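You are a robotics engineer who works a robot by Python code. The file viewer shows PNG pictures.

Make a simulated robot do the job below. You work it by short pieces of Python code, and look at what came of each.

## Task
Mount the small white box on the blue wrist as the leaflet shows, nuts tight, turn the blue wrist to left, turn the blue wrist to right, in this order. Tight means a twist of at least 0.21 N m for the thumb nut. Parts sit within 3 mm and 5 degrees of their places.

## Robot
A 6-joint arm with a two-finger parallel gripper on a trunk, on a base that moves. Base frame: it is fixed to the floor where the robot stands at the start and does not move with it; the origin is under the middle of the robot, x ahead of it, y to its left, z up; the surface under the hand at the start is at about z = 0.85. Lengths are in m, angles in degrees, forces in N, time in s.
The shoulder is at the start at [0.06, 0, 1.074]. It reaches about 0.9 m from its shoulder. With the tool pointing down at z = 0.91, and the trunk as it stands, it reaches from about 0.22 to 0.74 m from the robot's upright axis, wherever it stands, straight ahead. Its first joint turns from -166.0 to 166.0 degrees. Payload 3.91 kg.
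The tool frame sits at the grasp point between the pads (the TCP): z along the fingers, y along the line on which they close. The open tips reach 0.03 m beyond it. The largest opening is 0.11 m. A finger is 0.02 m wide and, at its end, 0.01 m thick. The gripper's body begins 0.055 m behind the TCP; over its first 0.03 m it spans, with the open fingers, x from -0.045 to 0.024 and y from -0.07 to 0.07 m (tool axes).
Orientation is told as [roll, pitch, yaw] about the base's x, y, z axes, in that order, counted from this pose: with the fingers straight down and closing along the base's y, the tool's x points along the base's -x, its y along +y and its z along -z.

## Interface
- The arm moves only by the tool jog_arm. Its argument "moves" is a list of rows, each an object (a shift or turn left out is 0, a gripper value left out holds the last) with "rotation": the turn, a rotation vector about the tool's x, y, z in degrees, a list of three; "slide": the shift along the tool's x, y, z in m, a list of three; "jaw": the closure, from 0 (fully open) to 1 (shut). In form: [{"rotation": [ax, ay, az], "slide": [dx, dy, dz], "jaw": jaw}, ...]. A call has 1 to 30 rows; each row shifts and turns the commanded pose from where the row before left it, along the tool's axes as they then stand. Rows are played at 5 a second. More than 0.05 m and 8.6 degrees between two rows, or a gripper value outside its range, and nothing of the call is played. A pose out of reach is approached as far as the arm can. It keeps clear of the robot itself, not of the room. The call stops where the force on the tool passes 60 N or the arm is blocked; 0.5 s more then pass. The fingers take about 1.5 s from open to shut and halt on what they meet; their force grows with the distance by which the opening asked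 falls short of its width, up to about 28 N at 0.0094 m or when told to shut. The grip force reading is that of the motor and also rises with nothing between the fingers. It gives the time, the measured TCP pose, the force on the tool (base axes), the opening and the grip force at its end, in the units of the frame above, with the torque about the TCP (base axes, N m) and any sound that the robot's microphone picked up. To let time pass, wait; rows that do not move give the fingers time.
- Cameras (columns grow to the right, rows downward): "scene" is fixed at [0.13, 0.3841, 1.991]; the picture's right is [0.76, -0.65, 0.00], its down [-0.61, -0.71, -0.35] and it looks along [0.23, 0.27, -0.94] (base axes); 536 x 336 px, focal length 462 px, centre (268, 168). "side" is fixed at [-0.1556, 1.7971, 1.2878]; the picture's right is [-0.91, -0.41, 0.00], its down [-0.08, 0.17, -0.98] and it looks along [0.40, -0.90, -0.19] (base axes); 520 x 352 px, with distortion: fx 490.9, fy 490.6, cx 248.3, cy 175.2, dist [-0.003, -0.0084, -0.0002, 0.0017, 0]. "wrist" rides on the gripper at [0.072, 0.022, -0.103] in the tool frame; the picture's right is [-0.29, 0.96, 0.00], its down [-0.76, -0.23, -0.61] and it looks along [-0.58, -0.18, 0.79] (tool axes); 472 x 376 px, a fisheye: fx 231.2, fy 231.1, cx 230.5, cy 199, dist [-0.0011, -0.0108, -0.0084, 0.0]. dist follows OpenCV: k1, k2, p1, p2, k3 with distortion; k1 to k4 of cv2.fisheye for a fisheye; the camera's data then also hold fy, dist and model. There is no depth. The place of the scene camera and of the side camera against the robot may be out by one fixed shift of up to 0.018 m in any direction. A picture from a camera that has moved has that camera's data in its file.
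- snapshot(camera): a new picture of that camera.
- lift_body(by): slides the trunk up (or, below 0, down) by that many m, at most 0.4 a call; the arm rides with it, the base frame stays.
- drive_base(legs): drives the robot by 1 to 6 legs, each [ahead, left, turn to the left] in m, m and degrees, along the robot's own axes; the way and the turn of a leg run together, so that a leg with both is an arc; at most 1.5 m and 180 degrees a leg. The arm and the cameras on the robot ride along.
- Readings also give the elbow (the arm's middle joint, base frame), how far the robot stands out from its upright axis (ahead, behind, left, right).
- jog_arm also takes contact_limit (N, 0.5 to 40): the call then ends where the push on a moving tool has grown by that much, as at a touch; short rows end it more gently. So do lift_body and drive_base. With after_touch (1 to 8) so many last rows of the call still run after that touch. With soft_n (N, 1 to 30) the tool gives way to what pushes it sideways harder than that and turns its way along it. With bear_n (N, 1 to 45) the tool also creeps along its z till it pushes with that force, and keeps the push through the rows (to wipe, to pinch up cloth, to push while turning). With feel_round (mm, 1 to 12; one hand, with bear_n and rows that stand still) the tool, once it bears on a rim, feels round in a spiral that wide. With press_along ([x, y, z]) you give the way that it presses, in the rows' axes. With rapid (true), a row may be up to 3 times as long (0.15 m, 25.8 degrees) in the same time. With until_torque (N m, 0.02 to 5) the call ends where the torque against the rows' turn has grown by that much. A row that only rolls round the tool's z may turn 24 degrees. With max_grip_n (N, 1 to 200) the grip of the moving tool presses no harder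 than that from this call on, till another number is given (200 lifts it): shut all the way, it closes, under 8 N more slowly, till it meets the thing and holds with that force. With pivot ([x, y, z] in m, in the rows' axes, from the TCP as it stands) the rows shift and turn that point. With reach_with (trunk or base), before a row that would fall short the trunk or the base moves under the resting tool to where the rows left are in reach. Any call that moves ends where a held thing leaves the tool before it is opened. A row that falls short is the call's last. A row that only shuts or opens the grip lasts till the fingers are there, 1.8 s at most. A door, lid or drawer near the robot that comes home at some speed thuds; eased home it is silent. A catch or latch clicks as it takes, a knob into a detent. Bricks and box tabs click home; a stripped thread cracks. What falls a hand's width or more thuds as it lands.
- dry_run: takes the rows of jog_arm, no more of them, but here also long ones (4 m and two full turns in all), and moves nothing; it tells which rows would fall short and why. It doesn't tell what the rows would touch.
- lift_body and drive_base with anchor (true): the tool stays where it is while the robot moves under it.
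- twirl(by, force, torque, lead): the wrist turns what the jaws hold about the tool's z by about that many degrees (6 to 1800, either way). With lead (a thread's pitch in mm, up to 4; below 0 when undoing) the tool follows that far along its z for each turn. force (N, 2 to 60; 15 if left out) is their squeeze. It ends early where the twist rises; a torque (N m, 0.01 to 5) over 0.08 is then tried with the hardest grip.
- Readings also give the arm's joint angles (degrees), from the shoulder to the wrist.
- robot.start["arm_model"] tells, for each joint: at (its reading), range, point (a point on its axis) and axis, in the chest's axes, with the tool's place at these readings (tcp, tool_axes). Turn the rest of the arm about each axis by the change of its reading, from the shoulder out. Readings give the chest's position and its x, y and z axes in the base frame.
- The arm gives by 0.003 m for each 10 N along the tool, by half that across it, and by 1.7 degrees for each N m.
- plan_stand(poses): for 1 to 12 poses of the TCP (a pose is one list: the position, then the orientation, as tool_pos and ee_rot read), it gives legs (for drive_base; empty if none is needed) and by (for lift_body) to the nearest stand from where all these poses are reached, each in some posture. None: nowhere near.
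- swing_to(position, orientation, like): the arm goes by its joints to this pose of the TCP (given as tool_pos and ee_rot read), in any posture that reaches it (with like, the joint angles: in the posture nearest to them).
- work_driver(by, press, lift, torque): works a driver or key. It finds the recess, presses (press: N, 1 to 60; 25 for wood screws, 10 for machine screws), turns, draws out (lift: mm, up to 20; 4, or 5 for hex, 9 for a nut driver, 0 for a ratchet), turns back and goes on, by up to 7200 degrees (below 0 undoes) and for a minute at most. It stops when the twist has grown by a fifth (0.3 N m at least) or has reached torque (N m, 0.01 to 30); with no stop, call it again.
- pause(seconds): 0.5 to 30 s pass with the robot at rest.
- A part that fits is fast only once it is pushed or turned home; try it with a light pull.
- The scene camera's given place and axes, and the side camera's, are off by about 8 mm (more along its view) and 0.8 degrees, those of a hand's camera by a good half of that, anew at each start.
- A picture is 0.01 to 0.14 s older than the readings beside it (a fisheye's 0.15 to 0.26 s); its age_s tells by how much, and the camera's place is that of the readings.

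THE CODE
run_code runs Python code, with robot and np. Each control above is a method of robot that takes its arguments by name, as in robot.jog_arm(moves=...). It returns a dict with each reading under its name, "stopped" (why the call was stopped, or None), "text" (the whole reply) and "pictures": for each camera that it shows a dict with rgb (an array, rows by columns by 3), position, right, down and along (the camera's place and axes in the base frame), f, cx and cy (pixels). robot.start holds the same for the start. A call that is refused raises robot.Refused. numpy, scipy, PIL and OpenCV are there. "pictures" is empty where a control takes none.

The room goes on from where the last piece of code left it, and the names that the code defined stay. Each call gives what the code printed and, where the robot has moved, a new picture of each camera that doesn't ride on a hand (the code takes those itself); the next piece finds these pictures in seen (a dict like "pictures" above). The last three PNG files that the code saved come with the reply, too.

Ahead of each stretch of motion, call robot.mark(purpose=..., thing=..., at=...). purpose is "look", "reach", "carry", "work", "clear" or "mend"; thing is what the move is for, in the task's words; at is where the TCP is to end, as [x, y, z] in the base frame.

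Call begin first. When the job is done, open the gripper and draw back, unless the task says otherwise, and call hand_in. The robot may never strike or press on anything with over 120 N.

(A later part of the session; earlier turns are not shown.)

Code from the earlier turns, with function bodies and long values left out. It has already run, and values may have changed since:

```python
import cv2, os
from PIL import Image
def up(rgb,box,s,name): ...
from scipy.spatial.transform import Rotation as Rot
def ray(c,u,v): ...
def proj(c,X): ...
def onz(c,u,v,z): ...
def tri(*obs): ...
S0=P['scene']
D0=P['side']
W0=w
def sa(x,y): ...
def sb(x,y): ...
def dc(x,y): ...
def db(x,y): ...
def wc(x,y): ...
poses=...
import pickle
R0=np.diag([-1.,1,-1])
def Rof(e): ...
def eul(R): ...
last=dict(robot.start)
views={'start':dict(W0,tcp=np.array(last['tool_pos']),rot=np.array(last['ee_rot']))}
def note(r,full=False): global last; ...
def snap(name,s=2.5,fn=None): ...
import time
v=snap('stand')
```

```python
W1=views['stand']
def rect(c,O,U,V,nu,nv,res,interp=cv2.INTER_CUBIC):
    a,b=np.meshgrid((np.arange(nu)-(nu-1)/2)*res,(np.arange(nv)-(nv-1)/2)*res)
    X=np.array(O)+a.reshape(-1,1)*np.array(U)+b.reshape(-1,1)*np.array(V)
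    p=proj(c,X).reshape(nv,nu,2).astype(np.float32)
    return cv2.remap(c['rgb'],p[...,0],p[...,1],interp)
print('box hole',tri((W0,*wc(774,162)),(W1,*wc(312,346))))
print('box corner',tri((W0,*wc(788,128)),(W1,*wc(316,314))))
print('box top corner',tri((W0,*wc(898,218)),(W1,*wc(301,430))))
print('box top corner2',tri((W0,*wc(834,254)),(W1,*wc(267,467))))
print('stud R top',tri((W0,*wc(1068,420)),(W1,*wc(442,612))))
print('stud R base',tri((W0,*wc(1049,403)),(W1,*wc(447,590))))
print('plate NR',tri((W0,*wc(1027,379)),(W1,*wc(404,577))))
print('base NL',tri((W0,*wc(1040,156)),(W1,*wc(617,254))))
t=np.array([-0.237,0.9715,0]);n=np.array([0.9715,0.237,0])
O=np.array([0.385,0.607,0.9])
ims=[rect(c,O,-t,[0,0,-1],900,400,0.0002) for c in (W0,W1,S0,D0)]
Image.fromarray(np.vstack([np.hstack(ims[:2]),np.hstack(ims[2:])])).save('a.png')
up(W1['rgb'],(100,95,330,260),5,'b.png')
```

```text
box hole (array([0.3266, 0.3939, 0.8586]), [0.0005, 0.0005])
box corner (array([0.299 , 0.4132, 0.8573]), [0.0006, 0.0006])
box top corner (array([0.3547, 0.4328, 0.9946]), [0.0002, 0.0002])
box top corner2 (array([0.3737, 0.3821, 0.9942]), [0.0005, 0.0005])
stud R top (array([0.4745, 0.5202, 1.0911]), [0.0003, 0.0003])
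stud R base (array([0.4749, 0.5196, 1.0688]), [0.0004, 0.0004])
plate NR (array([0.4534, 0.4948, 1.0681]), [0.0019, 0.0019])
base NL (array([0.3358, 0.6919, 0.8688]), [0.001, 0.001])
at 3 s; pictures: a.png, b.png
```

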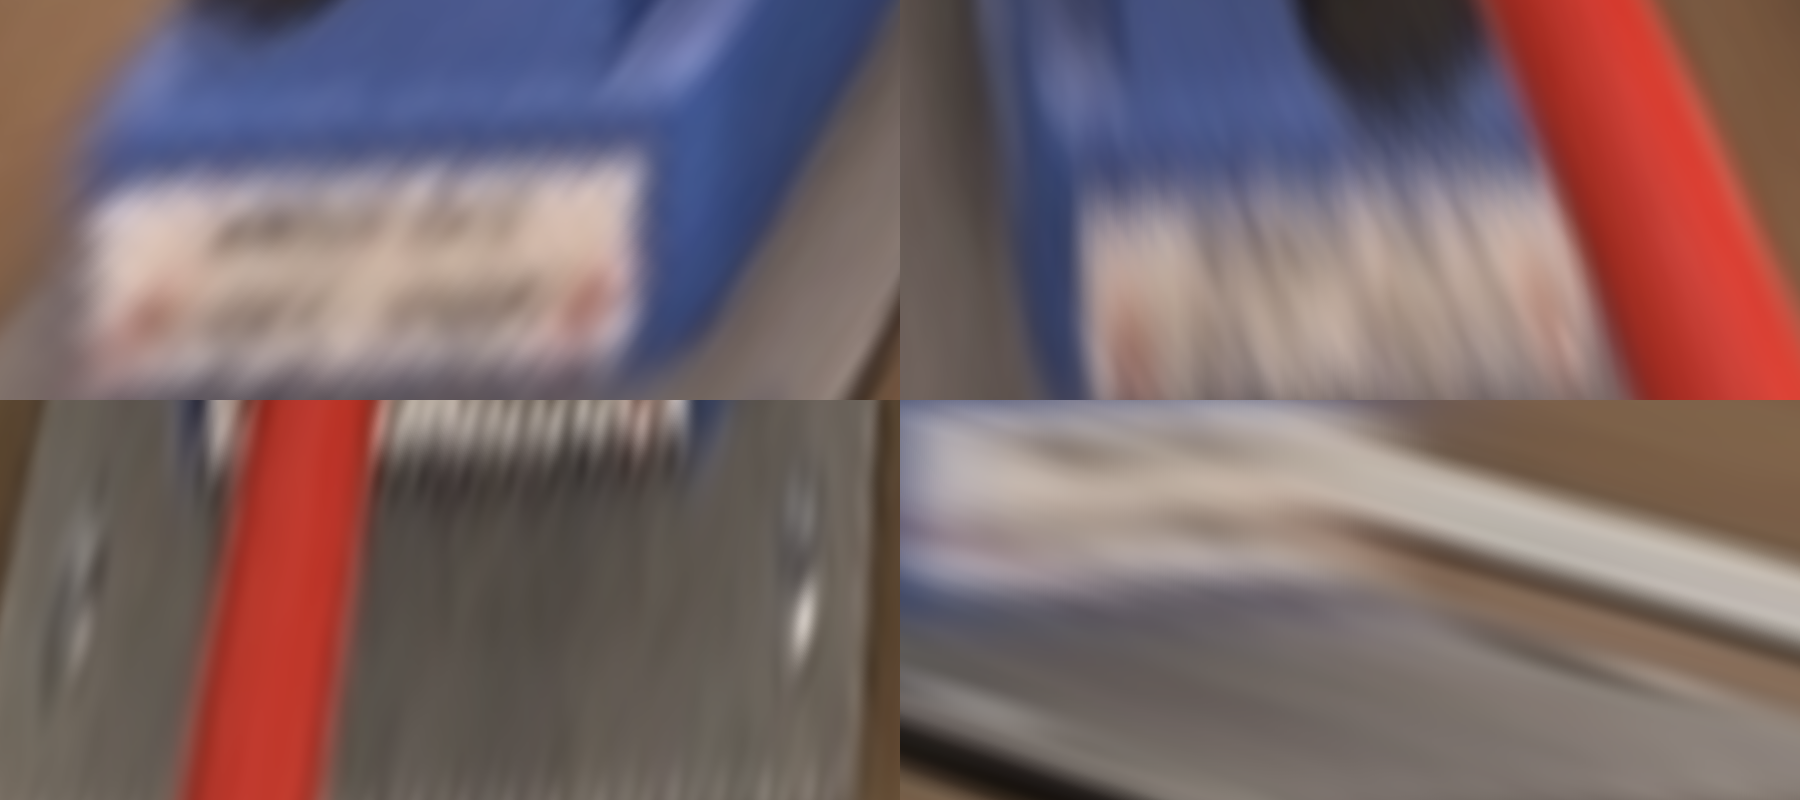

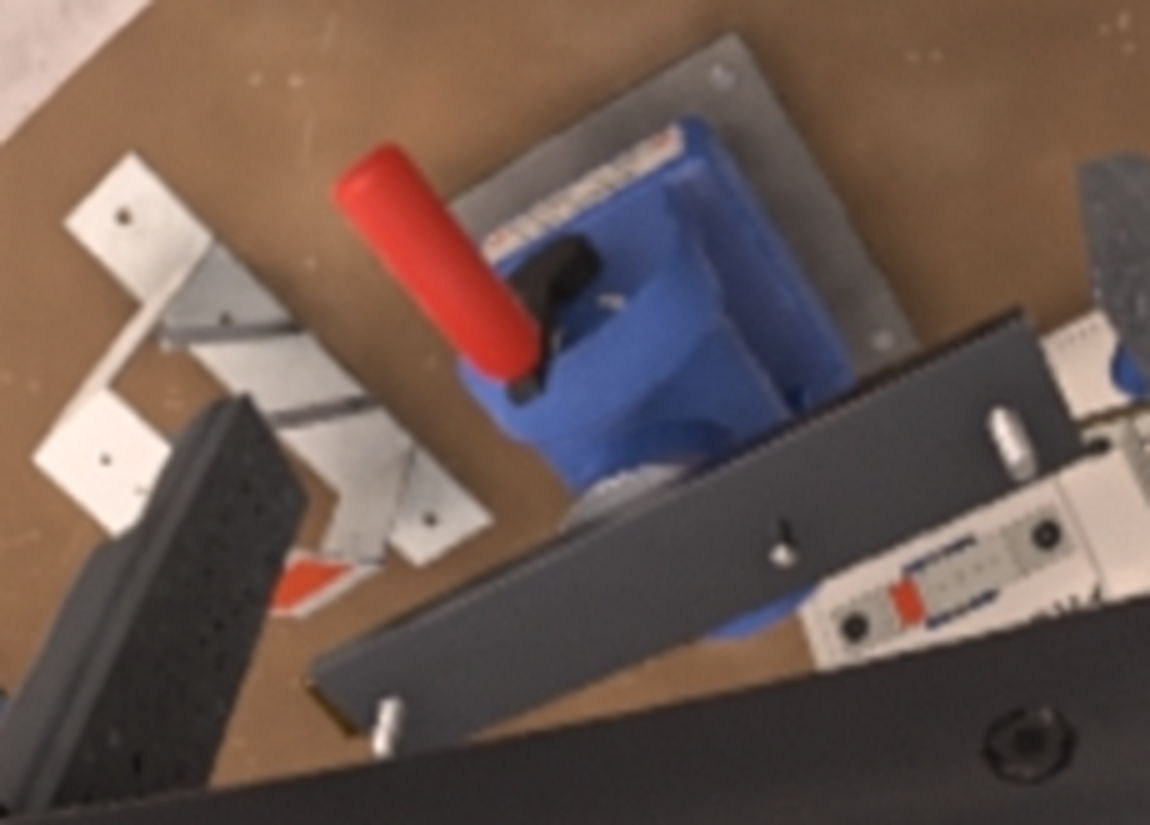

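```python
from scipy.interpolate import PchipInterpolator, CubicSpline
cmd=[np.array(last['tool_pos']),Rof(last['ee_rot'])]
def rows_from(poses,start,jaws=None):
    p,R=start; rows=[]
    for i,(q,Q) in enumerate(poses):
        row={'slide':[float(x) for x in R.T@(q-p)],'rotation':[float(x) for x in Rot.from_matrix(R.T@Q).as_rotvec(degrees=True)]}
        if jaws is not None: row['jaw']=float(np.clip(jaws[i],0,1))
        rows.append(row); p,R=q,Q
    return rows
def plan(wps,step=0.04,ang=7.5,nmin=1,ease=True,start=None):
    # wps: [x,y,z,roll,pitch,yaw] (yaw unwrapped from the present one)
    start=start or cmd
    A=np.array([np.r_[start[0],eul(start[1])]]+[list(w) for w in wps],float)
    d=np.diff(A,axis=0); L=np.maximum(np.linalg.norm(d[:,:3],axis=1)/step,np.linalg.norm(d[:,3:],axis=1)/ang)+1e-6
    s=np.r_[0,np.cumsum(L)]; f=PchipInterpolator(s,A)
    ss=np.linspace(0,s[-1],600); B=f(ss); d=np.diff(B,axis=0)
    l=np.r_[0,np.cumsum(np.maximum(np.linalg.norm(d[:,:3],axis=1)/step,np.linalg.norm(d[:,3:],axis=1)/ang)+1e-12)]
    N=max(nmin,1)
    while True:
        wv=np.ones(N)
        if ease and N>=3:
            wv[0]=wv[-1]=0.4
            if N>=6: wv[1]=wv[-2]=0.8
        if wv.sum()>=l[-1]: break
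        N+=1
    u=np.cumsum(wv)/wv.sum()*l[-1]
    C=f(np.interp(u,l,ss))
    return [(c[:3],Rof(c[3:])) for c in C]
jawnow=0.0
def jw(width): return 1-width/0.11
def play(poses,jaw=None,quiet=False,**kw):
    global cmd,jawnow
    N=len(poses)
    jaws=None if jaw is None else (list(jaw) if np.ndim(jaw) else list(np.linspace(jawnow,jaw,max(1,min(N,4))+1)[1:])+[jaw]*N)
    rows=rows_from(poses,cmd,jaws)
    for i in range(0,N,30):
        r=robot.jog_arm(moves=rows[i:i+30],**kw)
        if r['stopped']: break
    if jaws is not None: jawnow=jaws[N-1]
    note(r)
    err=np.array(r['tool_pos'])-poses[-1][0]
    print('rows',N,'stopped',r['stopped'],'err mm',err*1000,'rot err',Rot.from_matrix(Rof(r['ee_rot'])@poses[-1][1].T).as_rotvec(degrees=True))
    cmd=[poses[-1][0].copy(),poses[-1][1].copy()]
    if r['stopped'] or np.linalg.norm(err)>0.004: sync()
    return r
def sync():
    global cmd
    cmd=[np.array(last['tool_pos']),Rof(last['ee_rot'])]
def go(wps,jaw=None,step=0.04,ang=7.5,nmin=1,**kw):
    return play(plan(wps,step,ang,nmin),jaw,**kw)
def dry(wps,**k):
    print(robot.dry_run(moves=rows_from(plan(wps,**k),cmd))['text'])
dry([[0.52,0.545,1.19,0,0,60],[0.63,0.48,1.12,0,0,88],[0.653,0.47,0.98,0,0,96],[0.653,0.47,0.882,0,0,96]])
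robot.mark(purpose='reach',thing='yellow strip of the leaflet',at=[0.653,0.47,0.882])
r=go([[0.52,0.545,1.19,0,0,60]])
print(r['pictures'].keys())
time.sleep(0.3); v=snap('pass1')
```

```text
every row is in reach
t: 5.7
tool_pos: [0.521, 0.5448, 1.191]
ee_rot: [0.0, 0.1, 60.1]
contact_force: [0.7, -0.9, 1.3]
ft_torque: [0.01, 0.02, 0.02]
width: 0.11
grip_force: 0.0
joint angles: [-10.6, 32.0, 0.0, 53.3, 0.1, 94.7, -49.4]
elbow: [0.1875, 0.4801, 1.3982]
joints allow a turn about the tool's z of: [220.0, -120.0]
robot x, y, heading: [-0.0333, 0.4482, 0.1]
chest position: [-0.0353, 0.4514, 1.0747]
rows 10 stopped None err mm [ 1.  -0.2  1. ] rot err [-0.0866  0.0499  0.1   ]
dict_keys([])
at 6 s; pictures: scene, side, w.png
```

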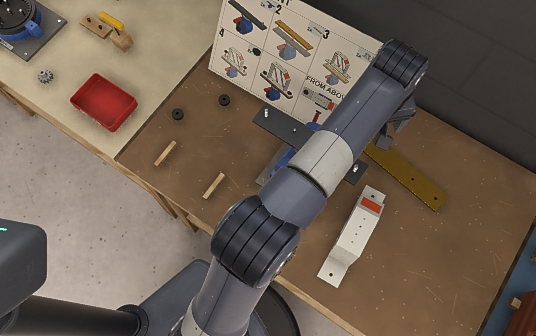

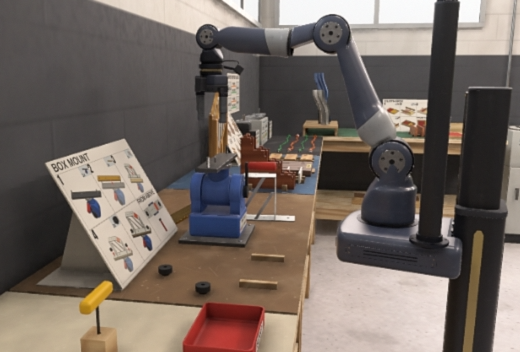

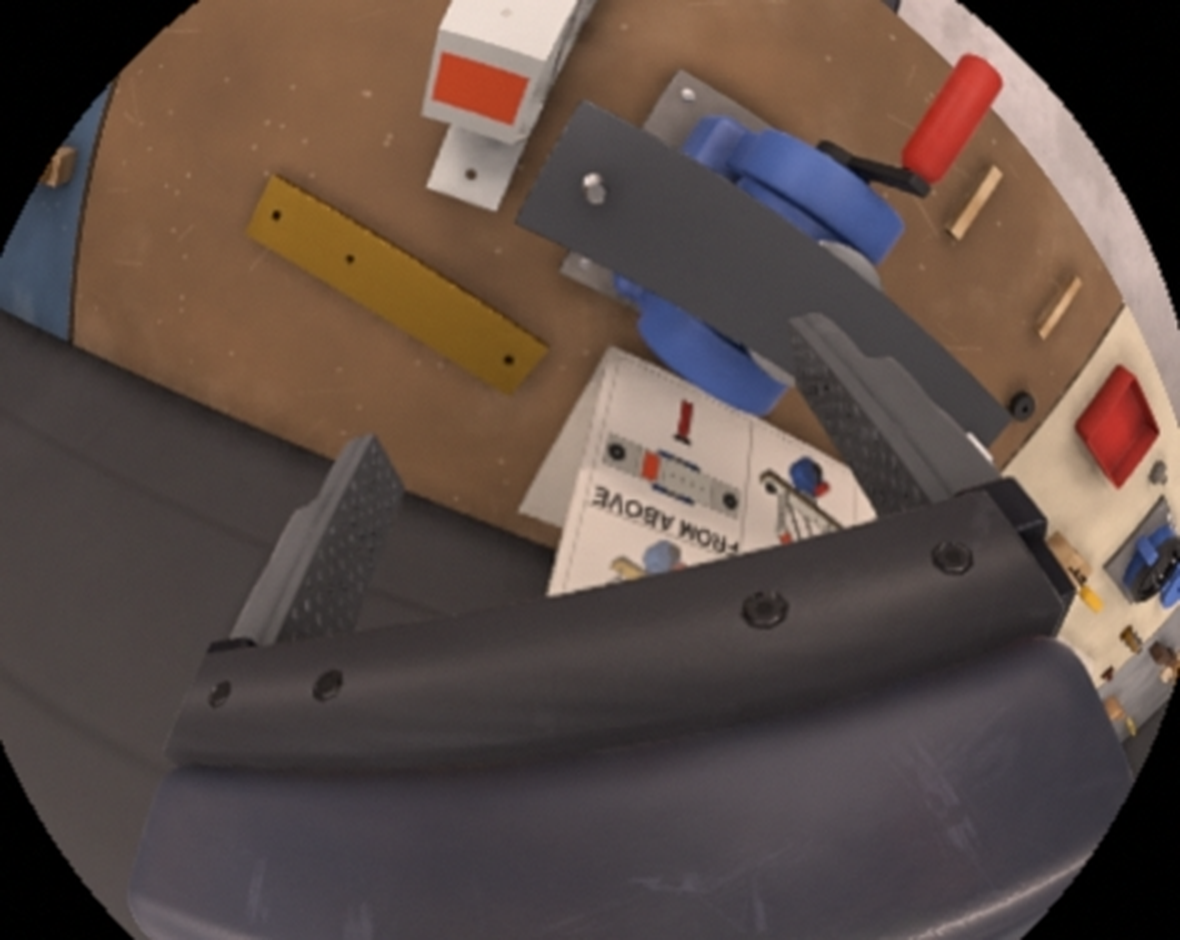

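```python
W2=views['pass1']
for nme,p in dict(h3=(276,215),h2=(350,259),h1=(509,360)).items(): print(nme,onz(W2,*wc(*p),0.856))
print(tri((W0,*wc(788,485)),(W2,*wc(276,215))),tri((W0,*wc(966,421)),(W2,*wc(509,360))))
r=go([[0.63,0.48,1.12,0,0,88],[0.654,0.464,0.965,0,0,95.5]],jaw=jw(0.08))
time.sleep(0.3); v=snap('strip1')
```

```text
h3 [0.6662 0.3513 0.856 ]
h2 [0.6585 0.4274 0.856 ]
h1 [0.6433 0.5829 0.856 ]
(array([0.6561, 0.3584, 0.8708]), [0.0035, 0.0035]) (array([0.6353, 0.5839, 0.8647]), [0.0052, 0.0052])
t: 8.0
tool_pos: [0.6548, 0.4639, 0.9638]
ee_rot: [0.4, 0.0, 95.6]
contact_force: [0.2, 1.1, -0.3]
ft_torque: [0.01, -0.01, 0.0]
width: 0.0799
grip_force: 0.1
joint angles: [-1.1, 62.2, 0.0, 40.0, -0.1, 78.1, -94.4]
elbow: [0.3303, 0.4567, 1.2693]
joints allow a turn about the tool's z of: [260.0, -70.0]
robot x, y, heading: [-0.0333, 0.4482, 0.1]
chest position: [-0.0351, 0.4507, 1.0744]
rows 10 stopped None err mm [ 0.8 -0.1 -1.2] rot err [-0.0387  0.3981  0.1   ]
at 8 s; pictures: scene, side, w.png
```

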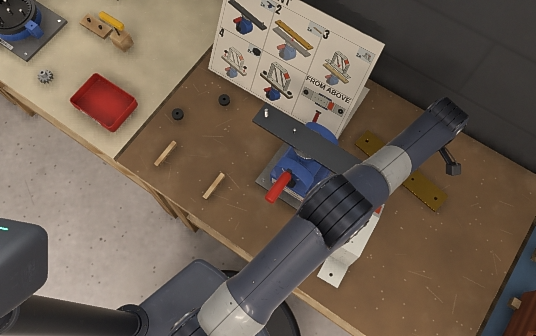

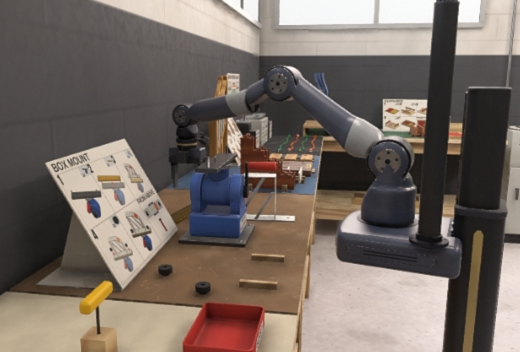

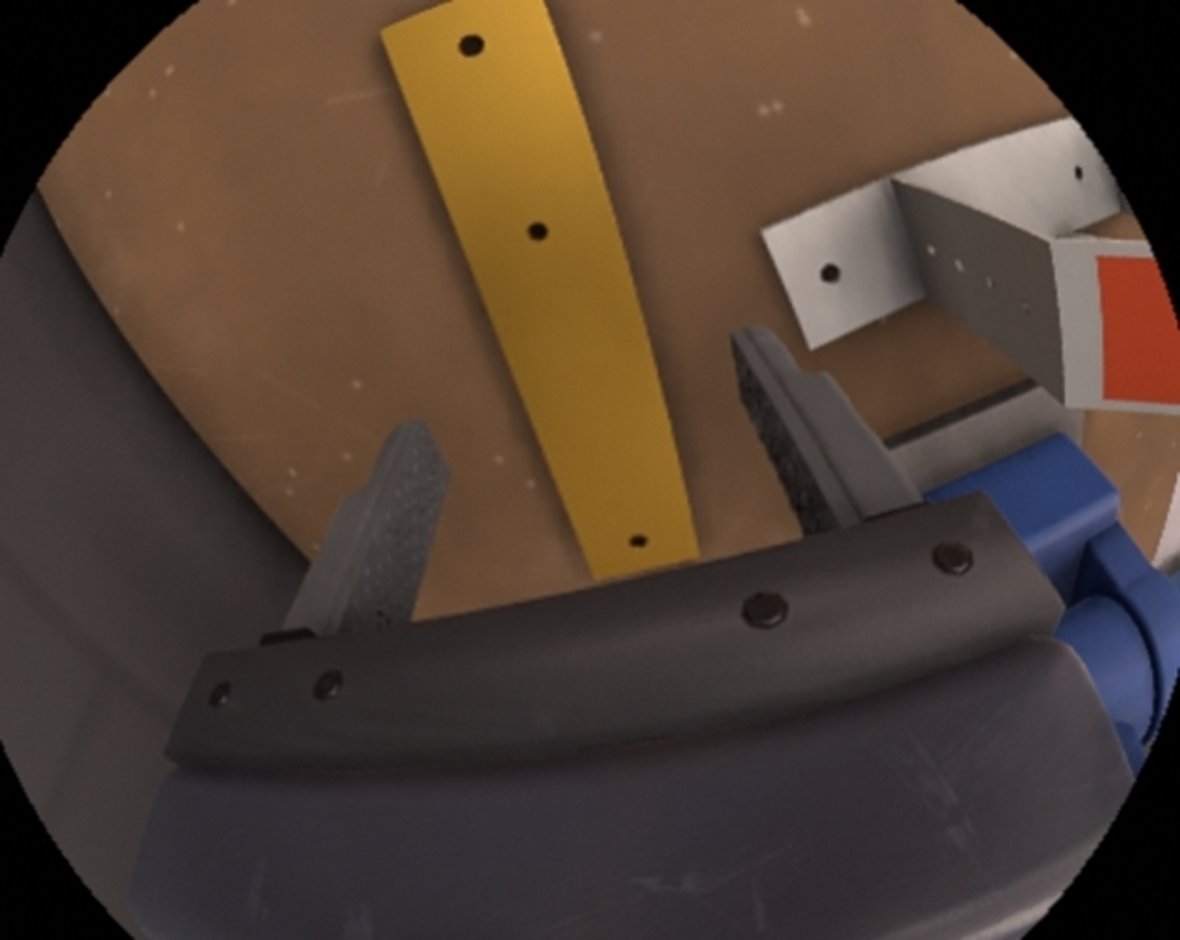

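```python
from scipy.optimize import least_squares
from scipy import ndimage as ndi
views['S']=dict(S0); views['D']=dict(D0)
def gray(c): return c['rgb'].astype(float).mean(2)
def blob(c,u,v,rad=4,sign=-1,it=4):
    g=gray(c)*sign
    for _ in range(it):
        R=int(np.ceil(rad+2)); x0=int(round(u));y0=int(round(v))
        ys,xs=np.mgrid[max(0,y0-R):min(g.shape[0],y0+R+1),max(0,x0-R):min(g.shape[1],x0+R+1)]
        d=np.hypot(xs-u,ys-v); G=g[ys,xs]; ring=(d>rad)&(d<=rad+2)
        bg=np.median(G[ring]); wgt=np.clip(G-bg,0,None)*(d<=rad); wgt=np.clip(wgt-0.2*wgt.max(),0,0.6*wgt.max())
        if wgt.sum()==0: break
        u=(wgt*xs).sum()/wgt.sum(); v=(wgt*ys).sum()/wgt.sum()
    return (u,v)
for k,c in views.items():
    if 'tcp' in c:
        Rt=Rof(c['rot']); C=np.stack([c['right'],c['down'],c['along']],1)
        print(k,Rt.T@(c['position']-c['tcp']),Rot.from_matrix(Rt.T@C).as_rotvec(degrees=True))
obs={}
def add(n,view,uv,rad=None,sign=-1):
    if rad: uv=blob(views[view],*uv,rad,sign)
    obs.setdefault(n,{})[view]=tuple(uv)
add('h3','start',wc(788,485),2.5);add('h1','start',wc(966,421),2)
add('h3','pass1',wc(276,215),3.5);add('h2','pass1',wc(350,259),3.5);add('h1','pass1',wc(509,360),3.5)
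add('h3','strip1',wc(471,45),7);add('h2','strip1',wc(538,231),6);add('h1','strip1',wc(638,541),4.5)
add('h1','S',sa(660,230),3);add('h2','S',sa(888,420),3);add('h3','S',sa(1003,517),3)
add('bh1','S',sa(480,898),3);add('bh2','S',sa(689,506),2.5)
add('bh1','start',wc(774,162),3.5);add('bh1','stand',wc(312,346),3);add('bh1','D',dc(1025,624))
add('bh2','stand',wc(465,497),3);add('bh2','pass1',wc(471,174),4);add('bh2','strip1',wc(830,273),6)
add('nut1','S',sb(590,133));add('nut1','D',db(541,546));add('nut2','S',sb(261,233));add('nut2','D',db(692,617))
add('nut1','stand',wc(888,293));add('nut2','stand',wc(920,158));add('nut1','pass1',wc(1024,407))
add('sRt','S',sa(605,355));add('sRt','start',wc(1068,420));add('sRt','stand',wc(442,612));add('sRt','pass1',wc(592,183))
add('sLt','S',sa(157,75));add('sLt','D',dc(387,137));add('sLt','stand',wc(760,470))
add('pint','S',sa(299,174));add('pint','D',dc(441,143));add('pint','stand',wc(642,514))
add('pNL','S',sa(88,125));add('pNL','D',dc(460,235));add('pNL','stand',wc(762,398))
add('pNR','S',sa(598,450));add('pNR','D',dc(615,108));add('pNR','pass1',wc(584,100));add('pNR','stand',wc(404,577))
add('pFR','S',sa(667,352));add('pFR','pass1',wc(517,221));add('pFR','D',dc(475,103))
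add('b3','S',sa(756,500));add('b3','pass1',wc(426,186));add('b3','strip1',wc(761,231))
add('b4','S',sa(659,450));add('b4','pass1',wc(497,210));add('b4','strip1',wc(811,350));add('b4','stand',wc(496,498))
add('b1','S',sa(411,905));add('b1','start',wc(788,128));add('b1','stand',wc(316,314));add('b1','D',dc(1080,645))
add('b2','S',sa(513,965));add('b2','start',wc(735,157));add('b2','stand',wc(282,349))
add('t1','S',sa(507,750));add('t1','D',dc(928,297));add('t1','start',wc(898,218));add('t1','stand',wc(301,430))
add('t2','S',sa(622,808));add('t2','D',dc(928,268));add('t2','start',wc(834,254));add('t2','stand',wc(267,467))
sig={k:0.25 for k in ('h1','h2','h3','bh1','bh2')}
def adj(c,x):
    C=np.stack([c['right'],c['down'],c['along']],1); C=Rot.from_matrix(C).as_matrix()
    C2=C@Rot.from_rotvec(x[3:6]).as_matrix()
    d=dict(c); d.update(position=np.array(c['position'])+C@x[:3],right=C2[:,0],down=C2[:,1],along=C2[:,2]); return d
he=np.zeros(6); cal={}; pts={}; ztab=0.85
def cam(k):
    if k in cal: return cal[k]
    return adj(views[k],he) if 'tcp' in views[k] else views[k]
from scipy.sparse import lil_matrix
def BA(verbose=True,sp=0.0005,sr=0.07):
    global he,cal,pts,ztab,hecov
    names=[n for n in obs if len(obs[n])>=2]; vs=sorted({v for n in names for v in obs[n]})
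    X0=np.array([tri(*[(cam(v),*uv) for v,uv in obs[n].items()])[0] for n in names])
    idx={v:[i for i,n in enumerate(names) if v in obs[n]] for v in vs}
    UV={v:np.array([obs[names[i]][v] for i in idx[v]]) for v in vs}
    SG={v:np.array([sig.get(names[i],0.3 if names[i].startswith('k') else 0.6) for i in idx[v]])[:,None] for v in vs}
    tab=[i for i,n in enumerate(names) if n.startswith('k')]
    nv=len(vs)
    def cams(x): return {v:adj(views[v],x[7+6*j:13+6*j]+(x[:6] if 'tcp' in views[v] else 0)) for j,v in enumerate(vs)}
    def f(x):
        X=x[7+6*nv:].reshape(-1,3); cs=cams(x); out=[x[:3]/0.003,x[3:6]/np.radians(0.3),[(x[6]-0.85)/0.01]]
        for j,v in enumerate(vs):
            d=x[7+6*j:13+6*j]
            out+= [d[:3]/sp,d[3:]/np.radians(sr)] if 'tcp' in views[v] else [d[:3]/0.012,d[3:]/np.radians(0.6)]
            e=((proj(cs[v],X[idx[v]])-UV[v])/SG[v]).ravel(); out.append(np.sign(e)*np.sqrt(4*np.log1p(e*e/4)))
        out.append((X[tab,2]-x[6])/0.0002)
        return np.concatenate(out)
    x0=np.r_[he,ztab,np.zeros(6*nv),X0.ravel()]
    for j,v in enumerate(vs):
        if v in prevd: x0[7+6*j:13+6*j]=prevd[v]
    s=least_squares(f,x0,x_scale=0.001,method='trf',max_nfev=60); x=s.x
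    he=x[:6];ztab=x[6];cal=cams(x);X=x[7+6*nv:].reshape(-1,3);pts=dict(zip(names,X))
    for j,v in enumerate(vs): prevd[v]=x[7+6*j:13+6*j]
    cov=np.linalg.inv(s.jac.T@s.jac); sd=np.sqrt(np.diag(cov))
    print('cost',2*s.cost,'n',len(s.fun)-len(x),'he mm',he[:3]*1000,'deg',np.degrees(he[3:]),'sd',sd[:3]*1000,np.degrees(sd[3:6]),'ztab',ztab,sd[6])
    if verbose:
        for j,v in enumerate(vs):
            e=proj(cal[v],X[idx[v]])-UV[v]; d=prevd[v]
            print(v,len(e),'rms %.2f'%np.sqrt((e**2).mean()),np.round(d[:3]*1000,1),np.round(np.degrees(d[3:]),2))
        for i,n in enumerate(names):
            if not n.startswith('k'): print(n,X[i],np.round(sd[7+6*nv+3*i:][:3]*1000,1),'max res %.1f'%max(np.linalg.norm(proj(cal[v],X[i])[0]-uv) for v,uv in obs[n].items()))
prevd={}
BA()
```

```text
start [ 0.0712  0.0223 -0.1016] [-25.8721 -34.5961 102.5231]
stand [ 0.0728  0.0229 -0.1023] [-25.7912 -34.8153 102.5712]
pass1 [ 0.0731  0.0225 -0.1022] [-25.8939 -34.8554 102.543 ]
strip1 [ 0.0709  0.0227 -0.1033] [-25.6719 -34.7745 102.624 ]
cost 101.4133897073948 n 79 he mm [1.392  4.3319 3.1987] deg [-0.0658 -0.1355  0.1028] sd [1.1055 2.0151 2.4098] [0.1441 0.1313 0.1157] ztab 0.85 0.01
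D 11 rms 0.22 [ 8.3  5.  -2.1] [-0.34 -0.11 -0.22]
S 19 rms 0.29 [-0.6  5.4 -5.1] [-0.42 -0.22 -0.37]
pass1 10 rms 9.85 [0.2 0.1 0.4] [-0.02  0.04  0.02]
stand 14 rms 0.24 [ 0.2 -0.1  0. ] [0.01 0.04 0.  ]
start 8 rms 0.29 [-0.4 -0.1  0.3] [ 0.01 -0.09 -0.03]
strip1 6 rms 0.13 [-0.   0.2 -0.7] [-0.01  0.    0.01]
h3 [0.6668 0.3595 0.8598] [1.1 1.1 3.3] max res 0.6
h1 [0.6468 0.5877 0.8559] [0.9 1.  3.1] max res 0.7
h2 [0.6602 0.4331 0.8592] [1.  1.  3.3] max res 0.1
bh1 [0.3327 0.3923 0.8574] [1.  1.1 3.2] max res 0.1
bh2 [0.55   0.4673 0.8534] [0.9 0.9 3.1] max res 0.5
nut1 [0.4303 0.9281 0.8723] [1.7 1.8 3.7] max res 44.0
nut2 [0.3063 0.9771 0.8724] [1.5 2.2 3.9] max res 0.3
sRt [0.4812 0.5172 1.09  ] [1.  1.  3.1] max res 1.0
sLt [0.4226 0.7386 1.0933] [1.5 1.  3.3] max res 0.3
pint [0.4431 0.6671 1.0806] [1.5 1.  3.3] max res 0.4
pNL [0.3925 0.7499 1.0676] [1.5 1.1 3.4] max res 0.5
pNR [0.4605 0.4939 1.068 ] [1.  1.1 3.2] max res 0.7
pFR [0.5129 0.5077 1.0673] [1.1 1.1 3.7] max res 0.6
b3 [0.5784 0.4469 0.8541] [1.  1.1 3.5] max res 0.6
b4 [0.5597 0.4998 0.8543] [1.  1.1 3.3] max res 0.9
b1 [0.3047 0.4116 0.8568] [1.2 1.3 3.5] max res 0.4
b2 [0.3226 0.3594 0.8575] [1.3 1.3 4. ] max res 0.2
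t1 [0.3607 0.4307 0.9932] [1.1 1.2 3.2] max res 0.6
t2 [0.3798 0.3799 0.9933] [1.2 1.2 3.3] max res 0.5
at 8 s; pictures: none, as the robot has not moved
```

```python
obs['nut2']['pass1']=obs['nut1'].pop('pass1')
Mp=np.array([0.072,0.0223,-0.1026]); MR=Rot.from_rotvec([-25.81,-34.76,102.565],degrees=True).as_matrix()
def fuse(c):
    if 'raw' not in c: c['raw']=(np.array(c['position']),Rot.from_matrix(np.stack([c['right'],c['down'],c['along']],1)).as_matrix())
    p1,C1=c['raw']; Rt=Rof(c['rot']); p2=c['tcp']+Rt@Mp; C2=Rt@MR
    C=Rot.from_matrix([C1,C2]).mean().as_matrix(); c.update(position=(p1+p2)/2,right=C[:,0],down=C[:,1],along=C[:,2])
for k,c in views.items():
    if 'tcp' in c: fuse(c)
_snap=snap
def snap(name,s=2.5,fn=None):
    c=_snap(name,s,fn); fuse(c); return c
def toolcam(k):
    d=dict(views[k]); d.update(position=Mp,right=MR[:,0],down=MR[:,1],along=MR[:,2]); return adj(d,he)
def toolpose(k):
    c=cam(k); t=toolcam(k); C=np.stack([c['right'],c['down'],c['along']],1); T=np.stack([t['right'],t['down'],t['along']],1)
    R=C@T.T; return c['position']-R@t['position'],R
def specks(k,thr=5):
    c=views[k]; g=gray(c); rgb=c['rgb'].astype(float)
    bg=np.stack([ndi.median_filter(rgb[...,i],11) for i in range(3)],2); gb=bg.mean(2)
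    d=ndi.gaussian_filter(g-gb,0.8)
    brown=(bg[...,0]>1.15*bg[...,1])&(bg[...,0]<1.6*bg[...,1])&(bg[...,1]>1.12*bg[...,2])&(bg[...,1]<1.65*bg[...,2])
    flat=(ndi.maximum_filter(gb,11)-ndi.minimum_filter(gb,11))<14
    m=(d==ndi.maximum_filter(d,5))&(d>thr)&ndi.binary_erosion(brown,iterations=4)&flat
    return [blob(c,x,y,2.5,1,2) for y,x in zip(*np.nonzero(m))]
SP={}
def match_specks(tol=0.005):
    for n in [n for n in obs if n.startswith('k')]: del obs[n]
    items=[]
    for k in views:
        if k=='D': continue
        if k not in SP: SP[k]=specks(k)
        for uv in SP[k]:
            o,d=ray(cam(k),*uv)
            if d[2]<-0.4: items.append((k,uv,onz(cam(k),*uv,ztab)))
    X=np.array([i[2] for i in items])
    from scipy.cluster.hierarchy import fcluster,linkage
    lab=fcluster(linkage(X,'single'),tol,'distance'); cnt=0
    for l in set(lab):
        it=[items[i] for i in np.nonzero(lab==l)[0]]; ks=[i[0] for i in it]
        if len(ks)==len(set(ks)) and len([k for k in ks if k!='S'])>=2:
            obs['k%d'%l]={i[0]:i[1] for i in it}; cnt+=1
    print('specks',cnt,{k:len(v) for k,v in SP.items()})
ztab=0.853
match_specks(0.006);BA()
def crop(c,box,s,marks=(),lines=(),gain=1):
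    x0,y0,x1,y1=box
    im=np.array(Image.fromarray(np.clip(c['rgb']*float(gain),0,255).astype(np.uint8)).crop(box).resize((int((x1-x0)*s),int((y1-y0)*s)),Image.BICUBIC))
    T=lambda p:(np.array(p)+.5-[x0,y0])*s
    for p in marks:
        q=T(p); cv2.drawMarker(im,(int(q[0]),int(q[1])),(0,255,0),cv2.MARKER_CROSS,9,1)
    for L in lines:
        cv2.polylines(im,[np.round(T(L)*16).astype(np.int32)],False,(0,255,255),1,cv2.LINE_AA,4)
    return im
def seg(c,*P):
    return proj(c,np.vstack([np.linspace(a,b,20) for a,b in zip(P[:-1],P[1:])]))
def fingerlines(k):
    t=toolcam(k); w=views[k]['width']/2
    return [seg(t,[0.01,s*w,-0.03],[0.01,s*w,0.03],[-0.01,s*w,0.03],[-0.01,s*w,-0.03]) for s in (1,-1)]
Image.fromarray(np.vstack([crop(views[k],(90,110,390,260),5,lines=fingerlines(k),gain=1.5) for k in ('stand','strip1')])).save('a.png')
```

```text
specks 34 {'start': 50, 'stand': 51, 'pass1': 43, 'strip1': 18, 'S': 112}
cost 134.2274725438728 n 215 he mm [0.7373 2.4263 1.7752] deg [-0.2291 -0.2398  0.0526] sd [0.8499 1.8209 2.2476] [0.0893 0.0879 0.1035] ztab 0.8499575749933739 0.0028557732279743567
D 11 rms 0.24 [ 8.8 10.6 -9.9] [-0.19 -0.1  -0.18]
S 50 rms 0.23 [ -4.2   6.  -10.4] [-0.44 -0.06 -0.38]
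pass1 33 rms 0.24 [ 0.2 -0.5  1.7] [-0.02  0.04  0.1 ]
stand 32 rms 0.22 [ 0.6 -0.5 -0.1] [0.07 0.12 0.01]
start 30 rms 0.18 [-0.8  0.2  0.3] [-0.06 -0.15 -0.05]
strip1 14 rms 0.14 [ 0.1  0.9 -1.8] [-0.   -0.02 -0.06]
h3 [0.6682 0.3565 0.8581] [0.9 0.9 3. ] max res 0.2
h1 [0.6475 0.5864 0.8558] [0.8 0.8 2.9] max res 0.2
h2 [0.6615 0.4311 0.8566] [0.9 0.8 3.1] max res 0.1
bh1 [0.3321 0.3902 0.8546] [0.8 0.9 3. ] max res 0.2
bh2 [0.55   0.4656 0.8519] [0.7 0.7 2.9] max res 0.4
nut1 [0.4304 0.9297 0.8688] [1.5 1.6 3.5] max res 0.3
nut2 [0.3055 0.9785 0.8679] [1.3 1.9 3.4] max res 1.1
sRt [0.4809 0.5159 1.0887] [0.9 0.9 3. ] max res 1.3
sLt [0.4222 0.7391 1.0914] [1.4 1.  3.2] max res 0.4
pint [0.4428 0.6671 1.0789] [1.4 0.9 3.2] max res 0.4
pNL [0.392  0.7506 1.0655] [1.3 1.  3.3] max res 0.5
pNR [0.4603 0.4925 1.0665] [0.8 0.9 3.1] max res 0.7
pFR [0.5128 0.5062 1.0659] [1.  0.9 3.5] max res 0.4
b3 [0.5787 0.445  0.8526] [0.9 0.9 3.3] max res 0.5
b4 [0.5599 0.4984 0.853 ] [0.9 0.9 3.1] max res 0.8
b1 [0.3039 0.4096 0.8539] [1.1 1.2 3.3] max res 0.5
b2 [0.3219 0.3571 0.8547] [1.2 1.2 3.8] max res 0.2
t1 [0.3599 0.4292 0.9914] [1.  1.1 3.1] max res 0.6
t2 [0.3791 0.3782 0.9917] [1.1 1.1 3.1] max res 0.5
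at 8 s; pictures: a.png
```

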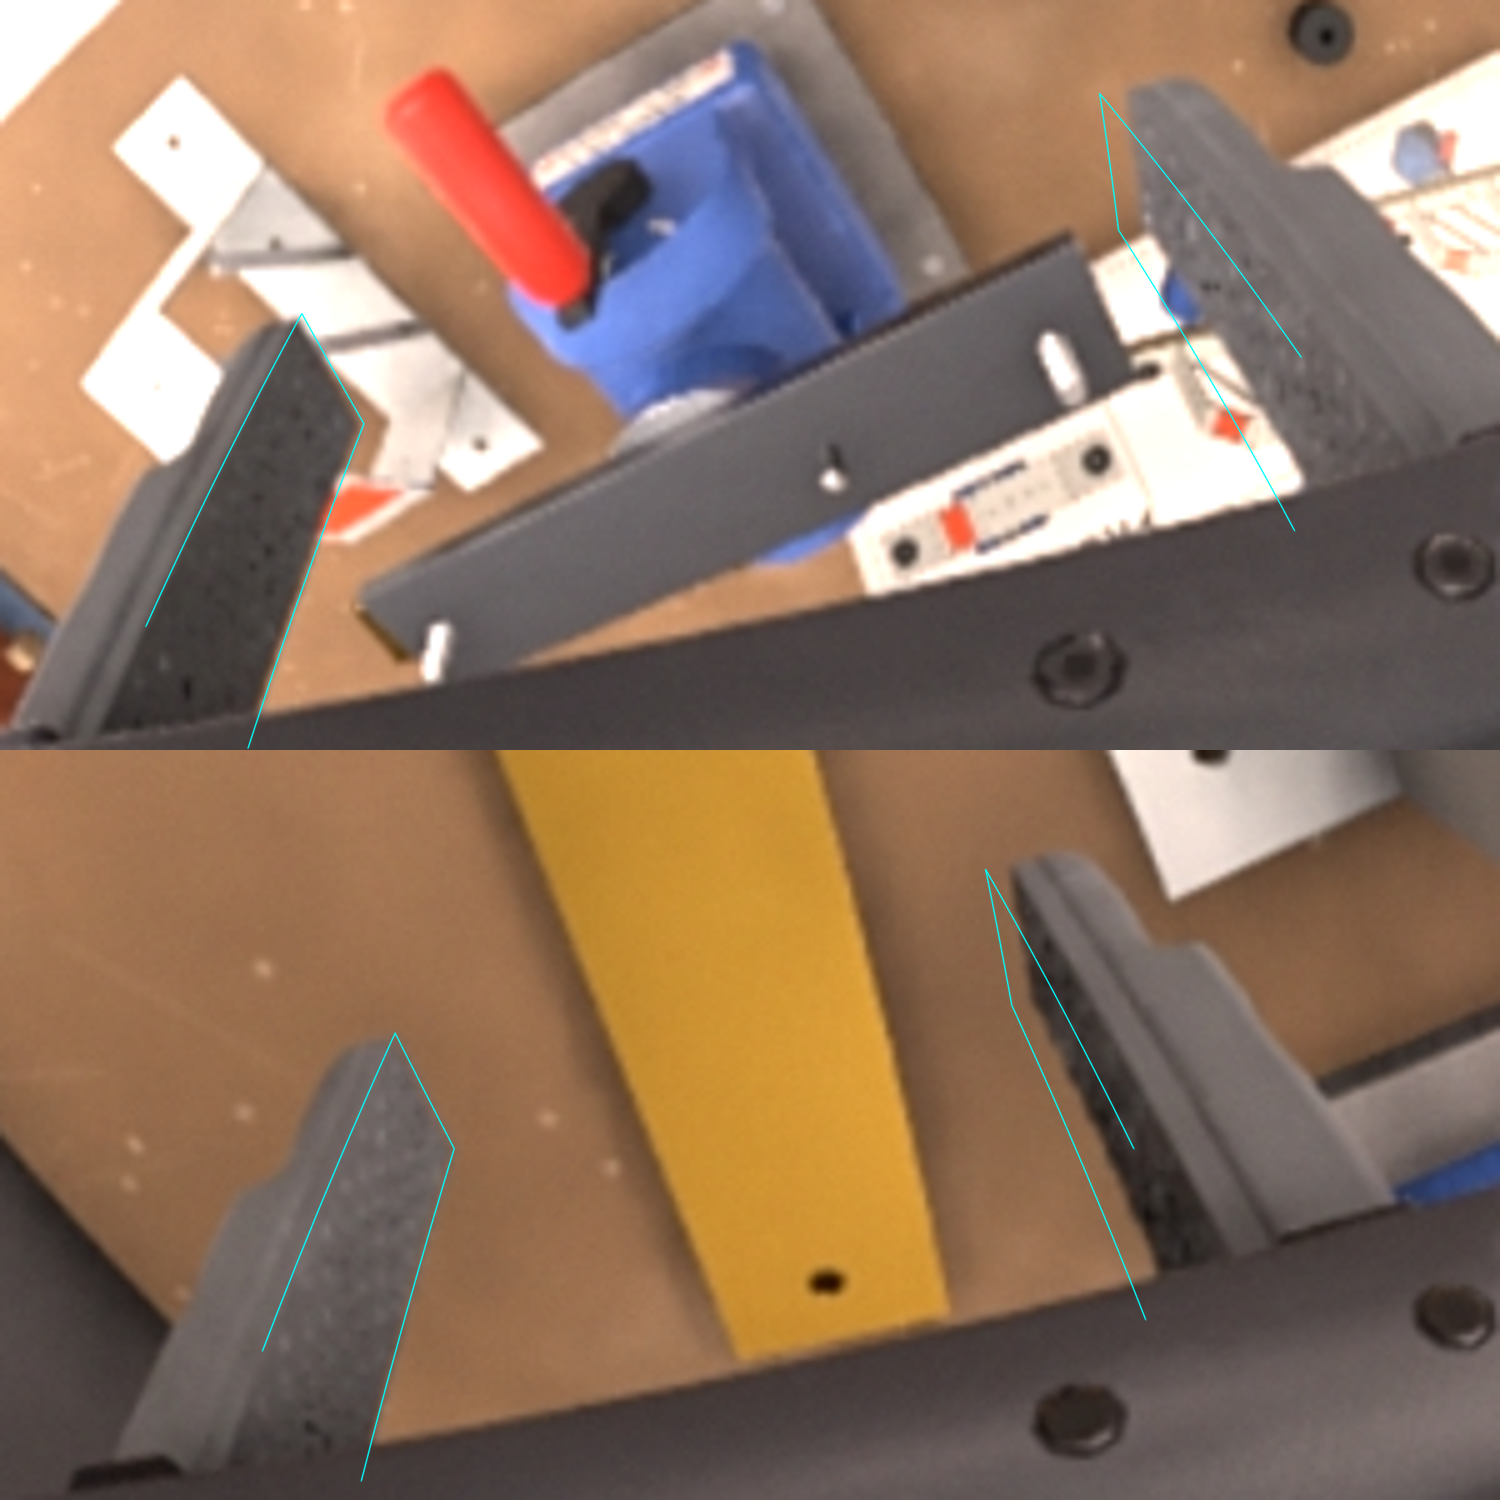

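```python
fc=lambda x,y:(90+x/5-.5,110+y/5-.5)
FING=[([1,-1,0.11],fc(297,318)),([-1,-1,0.11],fc(358,420)),([1,1,0.11],fc(1127,90)),([-1,1,0.11],fc(1146,228)),
      ([1,-1,0.08],fc(391,288)),([-1,-1,0.08],fc(451,400)),([1,1,0.08],fc(1010,112)),([-1,1,0.08],fc(1034,250))]
intr=np.zeros(4); fing=np.zeros(3); ZT=[0.85,0.01]
def adji(c,q):
    d=dict(c); d.update(f=231.2*(1+q[0]),fy=231.1*(1+q[0]),cx=230.5+231*q[1],cy=199+231*q[2],dist=np.array([-0.0011+q[3],-0.0108,-0.0084,0])); return d
def toolcam(k=None,h=None,q=None):
    d=dict(views[k or 'start']); d.update(position=Mp,right=MR[:,0],down=MR[:,1],along=MR[:,2]); return adji(adj(d,he if h is None else h),intr if q is None else q)
def cam(k):
    if k in cal: return cal[k]
    return adji(adj(views[k],he),intr) if 'tcp' in views[k] else views[k]
def BA(verbose=True,sp=0.0005,sr=0.07,si=(0.003,0.003,0.003,0.002),usef=True):
    global he,cal,pts,ztab,intr,fing
    names=[n for n in obs if len(obs[n])>=2]; vs=sorted({v for n in names for v in obs[n]})
    X0=np.array([tri(*[(cam(v),*uv) for v,uv in obs[n].items()])[0] for n in names])
    idx={v:[i for i,n in enumerate(names) if v in obs[n]] for v in vs}
    UV={v:np.array([obs[names[i]][v] for i in idx[v]]) for v in vs}
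    SG={v:np.array([sig.get(names[i],0.22 if names[i].startswith('k') else 0.6) for i in idx[v]])[:,None] for v in vs}
    tab=[i for i,n in enumerate(names) if n.startswith('k')]
    for i in tab: X0[i]=np.mean([onz(cam(v),*uv,ztab) for v,uv in obs[names[i]].items()],0)
    nv=len(vs);G=14
    def cams(x): return {v:(adji(adj(views[v],x[G+6*j:G+6+6*j]+x[:6]),x[7:11]) if 'tcp' in views[v] else adj(views[v],x[G+6*j:G+6+6*j])) for j,v in enumerate(vs)}
    def f(x):
        X=x[G+6*nv:].reshape(-1,3); cs=cams(x); out=[x[:3]/0.004,x[3:6]/np.radians(0.35),[(x[6]-ZT[0])/ZT[1]],x[7:11]/np.array(si),x[11:14]/np.array([0.0005,0.0004,0.0006])]
        if usef:
            F=np.array([[a[0]*(0.01+x[11]),a[1]*(a[2]/2+x[12]),0.03+x[13]] for a,_ in FING])
            out.append(((proj(toolcam(None,x[:6],x[7:11]),F)-np.array([b for _,b in FING]))/0.7).ravel())
        for j,v in enumerate(vs):
            d=x[G+6*j:G+6+6*j]
            out+= [d[:3]/sp,d[3:]/np.radians(sr)] if 'tcp' in views[v] else [d[:3]/0.012,d[3:]/np.radians(0.6)]
            e=((proj(cs[v],X[idx[v]])-UV[v])/SG[v]).ravel(); out.append(np.sign(e)*np.sqrt(6*np.log1p(e*e/6)))
        out.append((X[tab,2]-x[6])/0.0002)
        return np.concatenate(out)
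    x0=np.r_[he,ztab,intr,fing,np.zeros(6*nv),X0.ravel()]
    for j,v in enumerate(vs):
        if v in prevd: x0[G+6*j:G+6+6*j]=prevd[v]
    # sparsity
    m=len(f(x0)); Sx=np.zeros((m,len(x0)),bool); Sx[:,:G]=True; r=G+(2*len(FING) if usef else 0)
    for j,v in enumerate(vs):
        Sx[r:r+6+2*len(idx[v]),G+6*j:G+6+6*j]=True; r+=6
        for i in idx[v]: Sx[r:r+2,G+6*nv+3*i:G+6*nv+3*i+3]=True; r+=2
    for i in tab: Sx[r,G+6*nv+3*i+2]=True; r+=1
    groups=[[i] for i in range(G)]+[list(range(G+a,G+6*nv,6)) for a in range(6)]+[list(range(G+6*nv+a,len(x0),3)) for a in range(3)]
    def jac(x):
        f0=f(x); J=np.zeros((m,len(x)))
        for g in groups:
            y=x.copy(); y[g]+=1e-7; J[:,g]=((f(y)-f0)/1e-7)[:,None]*Sx[:,g]
        return J
    s=least_squares(f,x0,jac=jac,x_scale=0.001,method='trf',max_nfev=40,ftol=1e-5); x=s.x
    he=x[:6];ztab=x[6];intr=x[7:11];fing=x[11:14];cal=cams(x);X=x[G+6*nv:].reshape(-1,3);pts=dict(zip(names,X))
    for j,v in enumerate(vs): prevd[v]=x[G+6*j:G+6+6*j]
    cov=np.linalg.inv(s.jac.T@s.jac); sd=np.sqrt(np.diag(cov))
    print('cost %.0f n %d'%(2*s.cost,len(s.fun)-len(x)),'he mm',np.round(he[:3]*1000,1),'deg',np.round(np.degrees(he[3:]),2),'sd',np.round(sd[:3]*1000,1),np.round(np.degrees(sd[3:6]),2),'ztab %.4f %.4f'%(ztab,sd[6]),'intr',intr,sd[7:11],'fing',fing)
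    if verbose:
        for j,v in enumerate(vs):
            e=proj(cal[v],X[idx[v]])-UV[v]; d=prevd[v]; c=views[v]; C=np.stack([c['right'],c['down'],c['along']],1)
            print(v,len(e),'rms %.2f'%np.sqrt((e**2).mean()),np.round(C@d[:3]*1000,1),np.round(np.degrees(C@d[3:]),2))
        for i,n in enumerate(names):
            if not n.startswith('k') and (verbose is True or n in verbose): print(n,X[i],np.round(sd[G+6*nv+3*i:][:3]*1000,1),'max res %.1f'%max(np.linalg.norm(proj(cal[v],X[i])[0]-uv) for v,uv in obs[n].items()))
BA(['h1','h2','h3'],si=(1e-5,)*4)
BA(['h1','h2','h3'],si=(0.01,0.01,0.01,0.005))
BA(['h1','h2','h3'],si=(1e-5,)*4,sp=0.002,sr=0.2)
```

```text
cost 192 n 231 he mm [-0.9  2.1  4.8] deg [-0.22 -0.11 -0.07] sd [0.3 0.4 1. ] [0.07 0.07 0.09] ztab 0.8471 0.0011 intr [0. 0. 0. 0.] [0. 0. 0. 0.] fing [-0.0003  0.0009 -0.0001]
D 11 rms 0.23 [-15.5   5.8 -10.3] [0.14 0.24 0.3 ]
S 50 rms 0.23 [-7.9 -6.2  5.4] [-0.37  0.21  0.56]
pass1 33 rms 0.23 [ 0.   0.4 -1.9] [ 0.06  0.07 -0.05]
stand 32 rms 0.21 [-0.4  1.2 -0.1] [0.14 0.05 0.08]
start 30 rms 0.19 [ 0.5 -0.6 -0.3] [-0.12 -0.08 -0.04]
strip1 14 rms 0.11 [-0.1 -1.1  2.3] [-0.05 -0.07  0.04]
h3 [0.6701 0.3569 0.8554] [0.7 0.6 1.4] max res 0.2
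h1 [0.6486 0.5867 0.8534] [0.6 0.7 1.3] max res 0.3
h2 [0.6632 0.4316 0.854 ] [0.6 0.6 1.5] max res 0.1
cost 169 n 231 he mm [-0.9  2.5  3.1] deg [-0.51  0.02 -0.03] sd [0.3 0.5 1.2] [0.13 0.17 0.09] ztab 0.8460 0.0012 intr [ 0.009   0.0019  0.0075 -0.0008] [0.0023 0.0027 0.0027 0.0013] fing [-0.0002  0.001  -0.0001]
D 11 rms 0.27 [-15.8   4.1 -12.8] [0.12 0.14 0.34]
S 50 rms 0.22 [-6.3 -6.5 -0.4] [-0.33  0.19  0.57]
pass1 33 rms 0.24 [-0.1  0.1 -1.4] [-0.    0.07 -0.04]
stand 32 rms 0.23 [-0.4  1.1  0.2] [0.07 0.01 0.05]
start 30 rms 0.18 [ 0.6 -0.2 -0.3] [-0.03 -0.09 -0.03]
strip1 14 rms 0.10 [-0.1 -0.9  1.5] [-0.06 -0.05  0.06]
h3 [0.67   0.3571 0.8542] [0.7 0.6 1.5] max res 0.2
h1 [0.6485 0.5863 0.8525] [0.6 0.7 1.4] max res 0.1
h2 [0.6631 0.4318 0.853 ] [0.6 0.6 1.6] max res 0.1
cost 112 n 231 he mm [-0.8  1.8  6.6] deg [-0.25 -0.17  0.  ] sd [0.4 0.5 1.2] [0.13 0.14 0.13] ztab 0.8472 0.0021 intr [ 0.  0.  0. -0.] [0. 0. 0. 0.] fing [-0.0004  0.0004 -0.0001]
D 11 rms 0.23 [-11.4   3.9 -13.3] [0.08 0.22 0.22]
S 50 rms 0.23 [-6.7 -4.6  1.3] [-0.39  0.18  0.45]
pass1 33 rms 0.21 [ 0.1  0.  -2. ] [ 0.01  0.07 -0.08]
stand 32 rms 0.21 [-0.   2.3 -0.8] [ 0.04 -0.02  0.06]
start 30 rms 0.17 [ 0.7  0.  -0.8] [-0.02 -0.07 -0.04]
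strip1 14 rms 0.06 [-0.3 -2.3  4.1] [-0.05 -0.04  0.06]
h3 [0.6699 0.3568 0.8557] [1.6 1.4 2.3] max res 0.1
h1 [0.6486 0.5858 0.8543] [1.6 1.4 2.2] max res 0.2
h2 [0.6631 0.4313 0.8542] [1.6 1.3 2.4] max res 0.2
at 8 s; pictures: none, as the robot has not moved
```

```python
r=robot.snapshot(camera='wrist'); c=r['pictures']['wrist']; print(r.keys(),c['age_s'],c['position'],views['strip1']['raw'][0])
for n_,rad in (('h3',7),('h2',6),('h1',4.5),('bh2',6)):
    print(n_,np.array(obs[n_]['strip1']),np.array(blob(c,*obs[n_]['strip1'],rad)))
AM=robot.start['arm_model']
def fk(q,chest=None,chax=None,allpts=False):
    R=np.eye(3);p=np.zeros(3);out=[]
    for i in range(7):
        a=np.array(AM['axis'][i]);pt=np.array(AM['point'][i]); out.append(R@pt+p)
        if np.linalg.norm(a)<.5: continue
        Ri=Rot.from_rotvec(a/np.linalg.norm(a)*np.radians(q[i]-AM['at'][i])).as_matrix()
        p=p+R@(pt-Ri@pt);R=R@Ri
    C=np.eye(3) if chax is None else np.array(chax).T; c0=np.array([-0.0355,0.4505,1.0744]) if chest is None else chest
    T=C@(R@np.array(AM['tcp'])+p)+c0; Q=C@R@np.array(AM['tool_axes']).T
    if allpts: return T,Q,[C@o+c0 for o in out]
    return T,Q
for k in ('stand','pass1','strip1'):
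    T,Q=fk(views[k]['q']); print(k,T,eul(Q),views[k]['tcp'],views[k]['rot'])
```

```text
dict_keys(['stopped', 'text', 'taken', 'pictures']) 0.229 [0.6398 0.3912 1.0673] [0.6398 0.3912 1.0673]
h3 [188.1123  17.7738] [188.1119  17.7766]
h2 [214.6766  92.1956] [214.6818  92.1957]
h1 [254.895  216.0483] [254.9074 216.0466]
bh2 [331.7746 108.9753] [331.7741 108.9745]
stand [0.2939 0.671  1.2442] [-0.01    0.0721  0.0026] [0.2934 0.6711 1.2437] [-0.1  0.   0. ]
pass1 [0.5204 0.5428 1.1919] [ 0.0843 -0.1287 60.0106] [0.521  0.5448 1.191 ] [ 0.   0.1 60.1]
strip1 [0.6533 0.4615 0.9656] [ 0.29    0.0199 95.5222] [0.6548 0.4639 0.9638] [ 0.4  0.  95.6]
at 8 s; pictures: none, as the robot has not moved
```

```python
BA([],si=(0.003,0.003,0.003,0.001),sp=0.0012,sr=0.1)
t=toolcam()
for x in (0.085,0.09,0.095,0.1,0.105,0.11,0.115): print(x,proj(t,[x,0,0.025]))
c=cam('strip1'); T,Q=toolpose('strip1'); print(T,eul(Q))
zs=ztab+0.0065
H={n_:onz(c,*obs[n_]['strip1'],zs) for n_ in ('h1','h2','h3')}; print(H)
d=H['h1']-H['h3']; print(np.linalg.norm(d),np.degrees(np.arctan2(d[1],d[0])),np.linalg.norm(H['h2']-H['h3'])); d/=np.linalg.norm(d)
ctr=(H['h1']+H['h3'])/2
im=rect(c,ctr,d,np.cross(d,[0,0,1]),1500,400,0.0002)
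im2=rect(cam('pass1'),ctr,d,np.cross(d,[0,0,1]),1500,400,0.0002)
Image.fromarray(np.vstack([im,im2])).save('a.png')
print(pts['sLt'],pts['sRt'],pts['pint'],np.linalg.norm(pts['sLt']-pts['sRt']),np.linalg.norm(pts['bh1']-pts['bh2']))
```

```text
cost 126 n 231 he mm [-0.9  2.   5.8] deg [-0.3  -0.06 -0.01] sd [0.3 0.5 1.2] [0.12 0.16 0.11] ztab 0.8466 0.0016 intr [ 0.0016  0.0011  0.0016 -0.0001] [0.0019 0.0021 0.002  0.0008] fing [-0.0003  0.0006 -0.0001]
0.085 [[182.3425  29.5234]]
0.09 [[179.2802  21.4378]]
0.095 [[176.2708  13.5461]]
0.1 [[173.3261   5.88  ]]
0.105 [[170.4576  -1.531 ]]
0.11 [[167.6759  -8.6602]]
0.115 [[164.9904 -15.4836]]
[0.6544 0.4624 0.9674] [ 0.3363  0.0816 95.6191]
{'h1': array([0.6487, 0.5867, 0.8531]), 'h2': array([0.6632, 0.4317, 0.8531]), 'h3': array([0.6703, 0.3566, 0.8531])}
0.23112132393225504 95.35713443779956 0.07539127240485594
[0.424  0.7386 1.0874] [0.4831 0.5157 1.0849] [0.4447 0.6666 1.075 ] 0.2305588142967723 0.229704638078175
at 8 s; pictures: a.png
```

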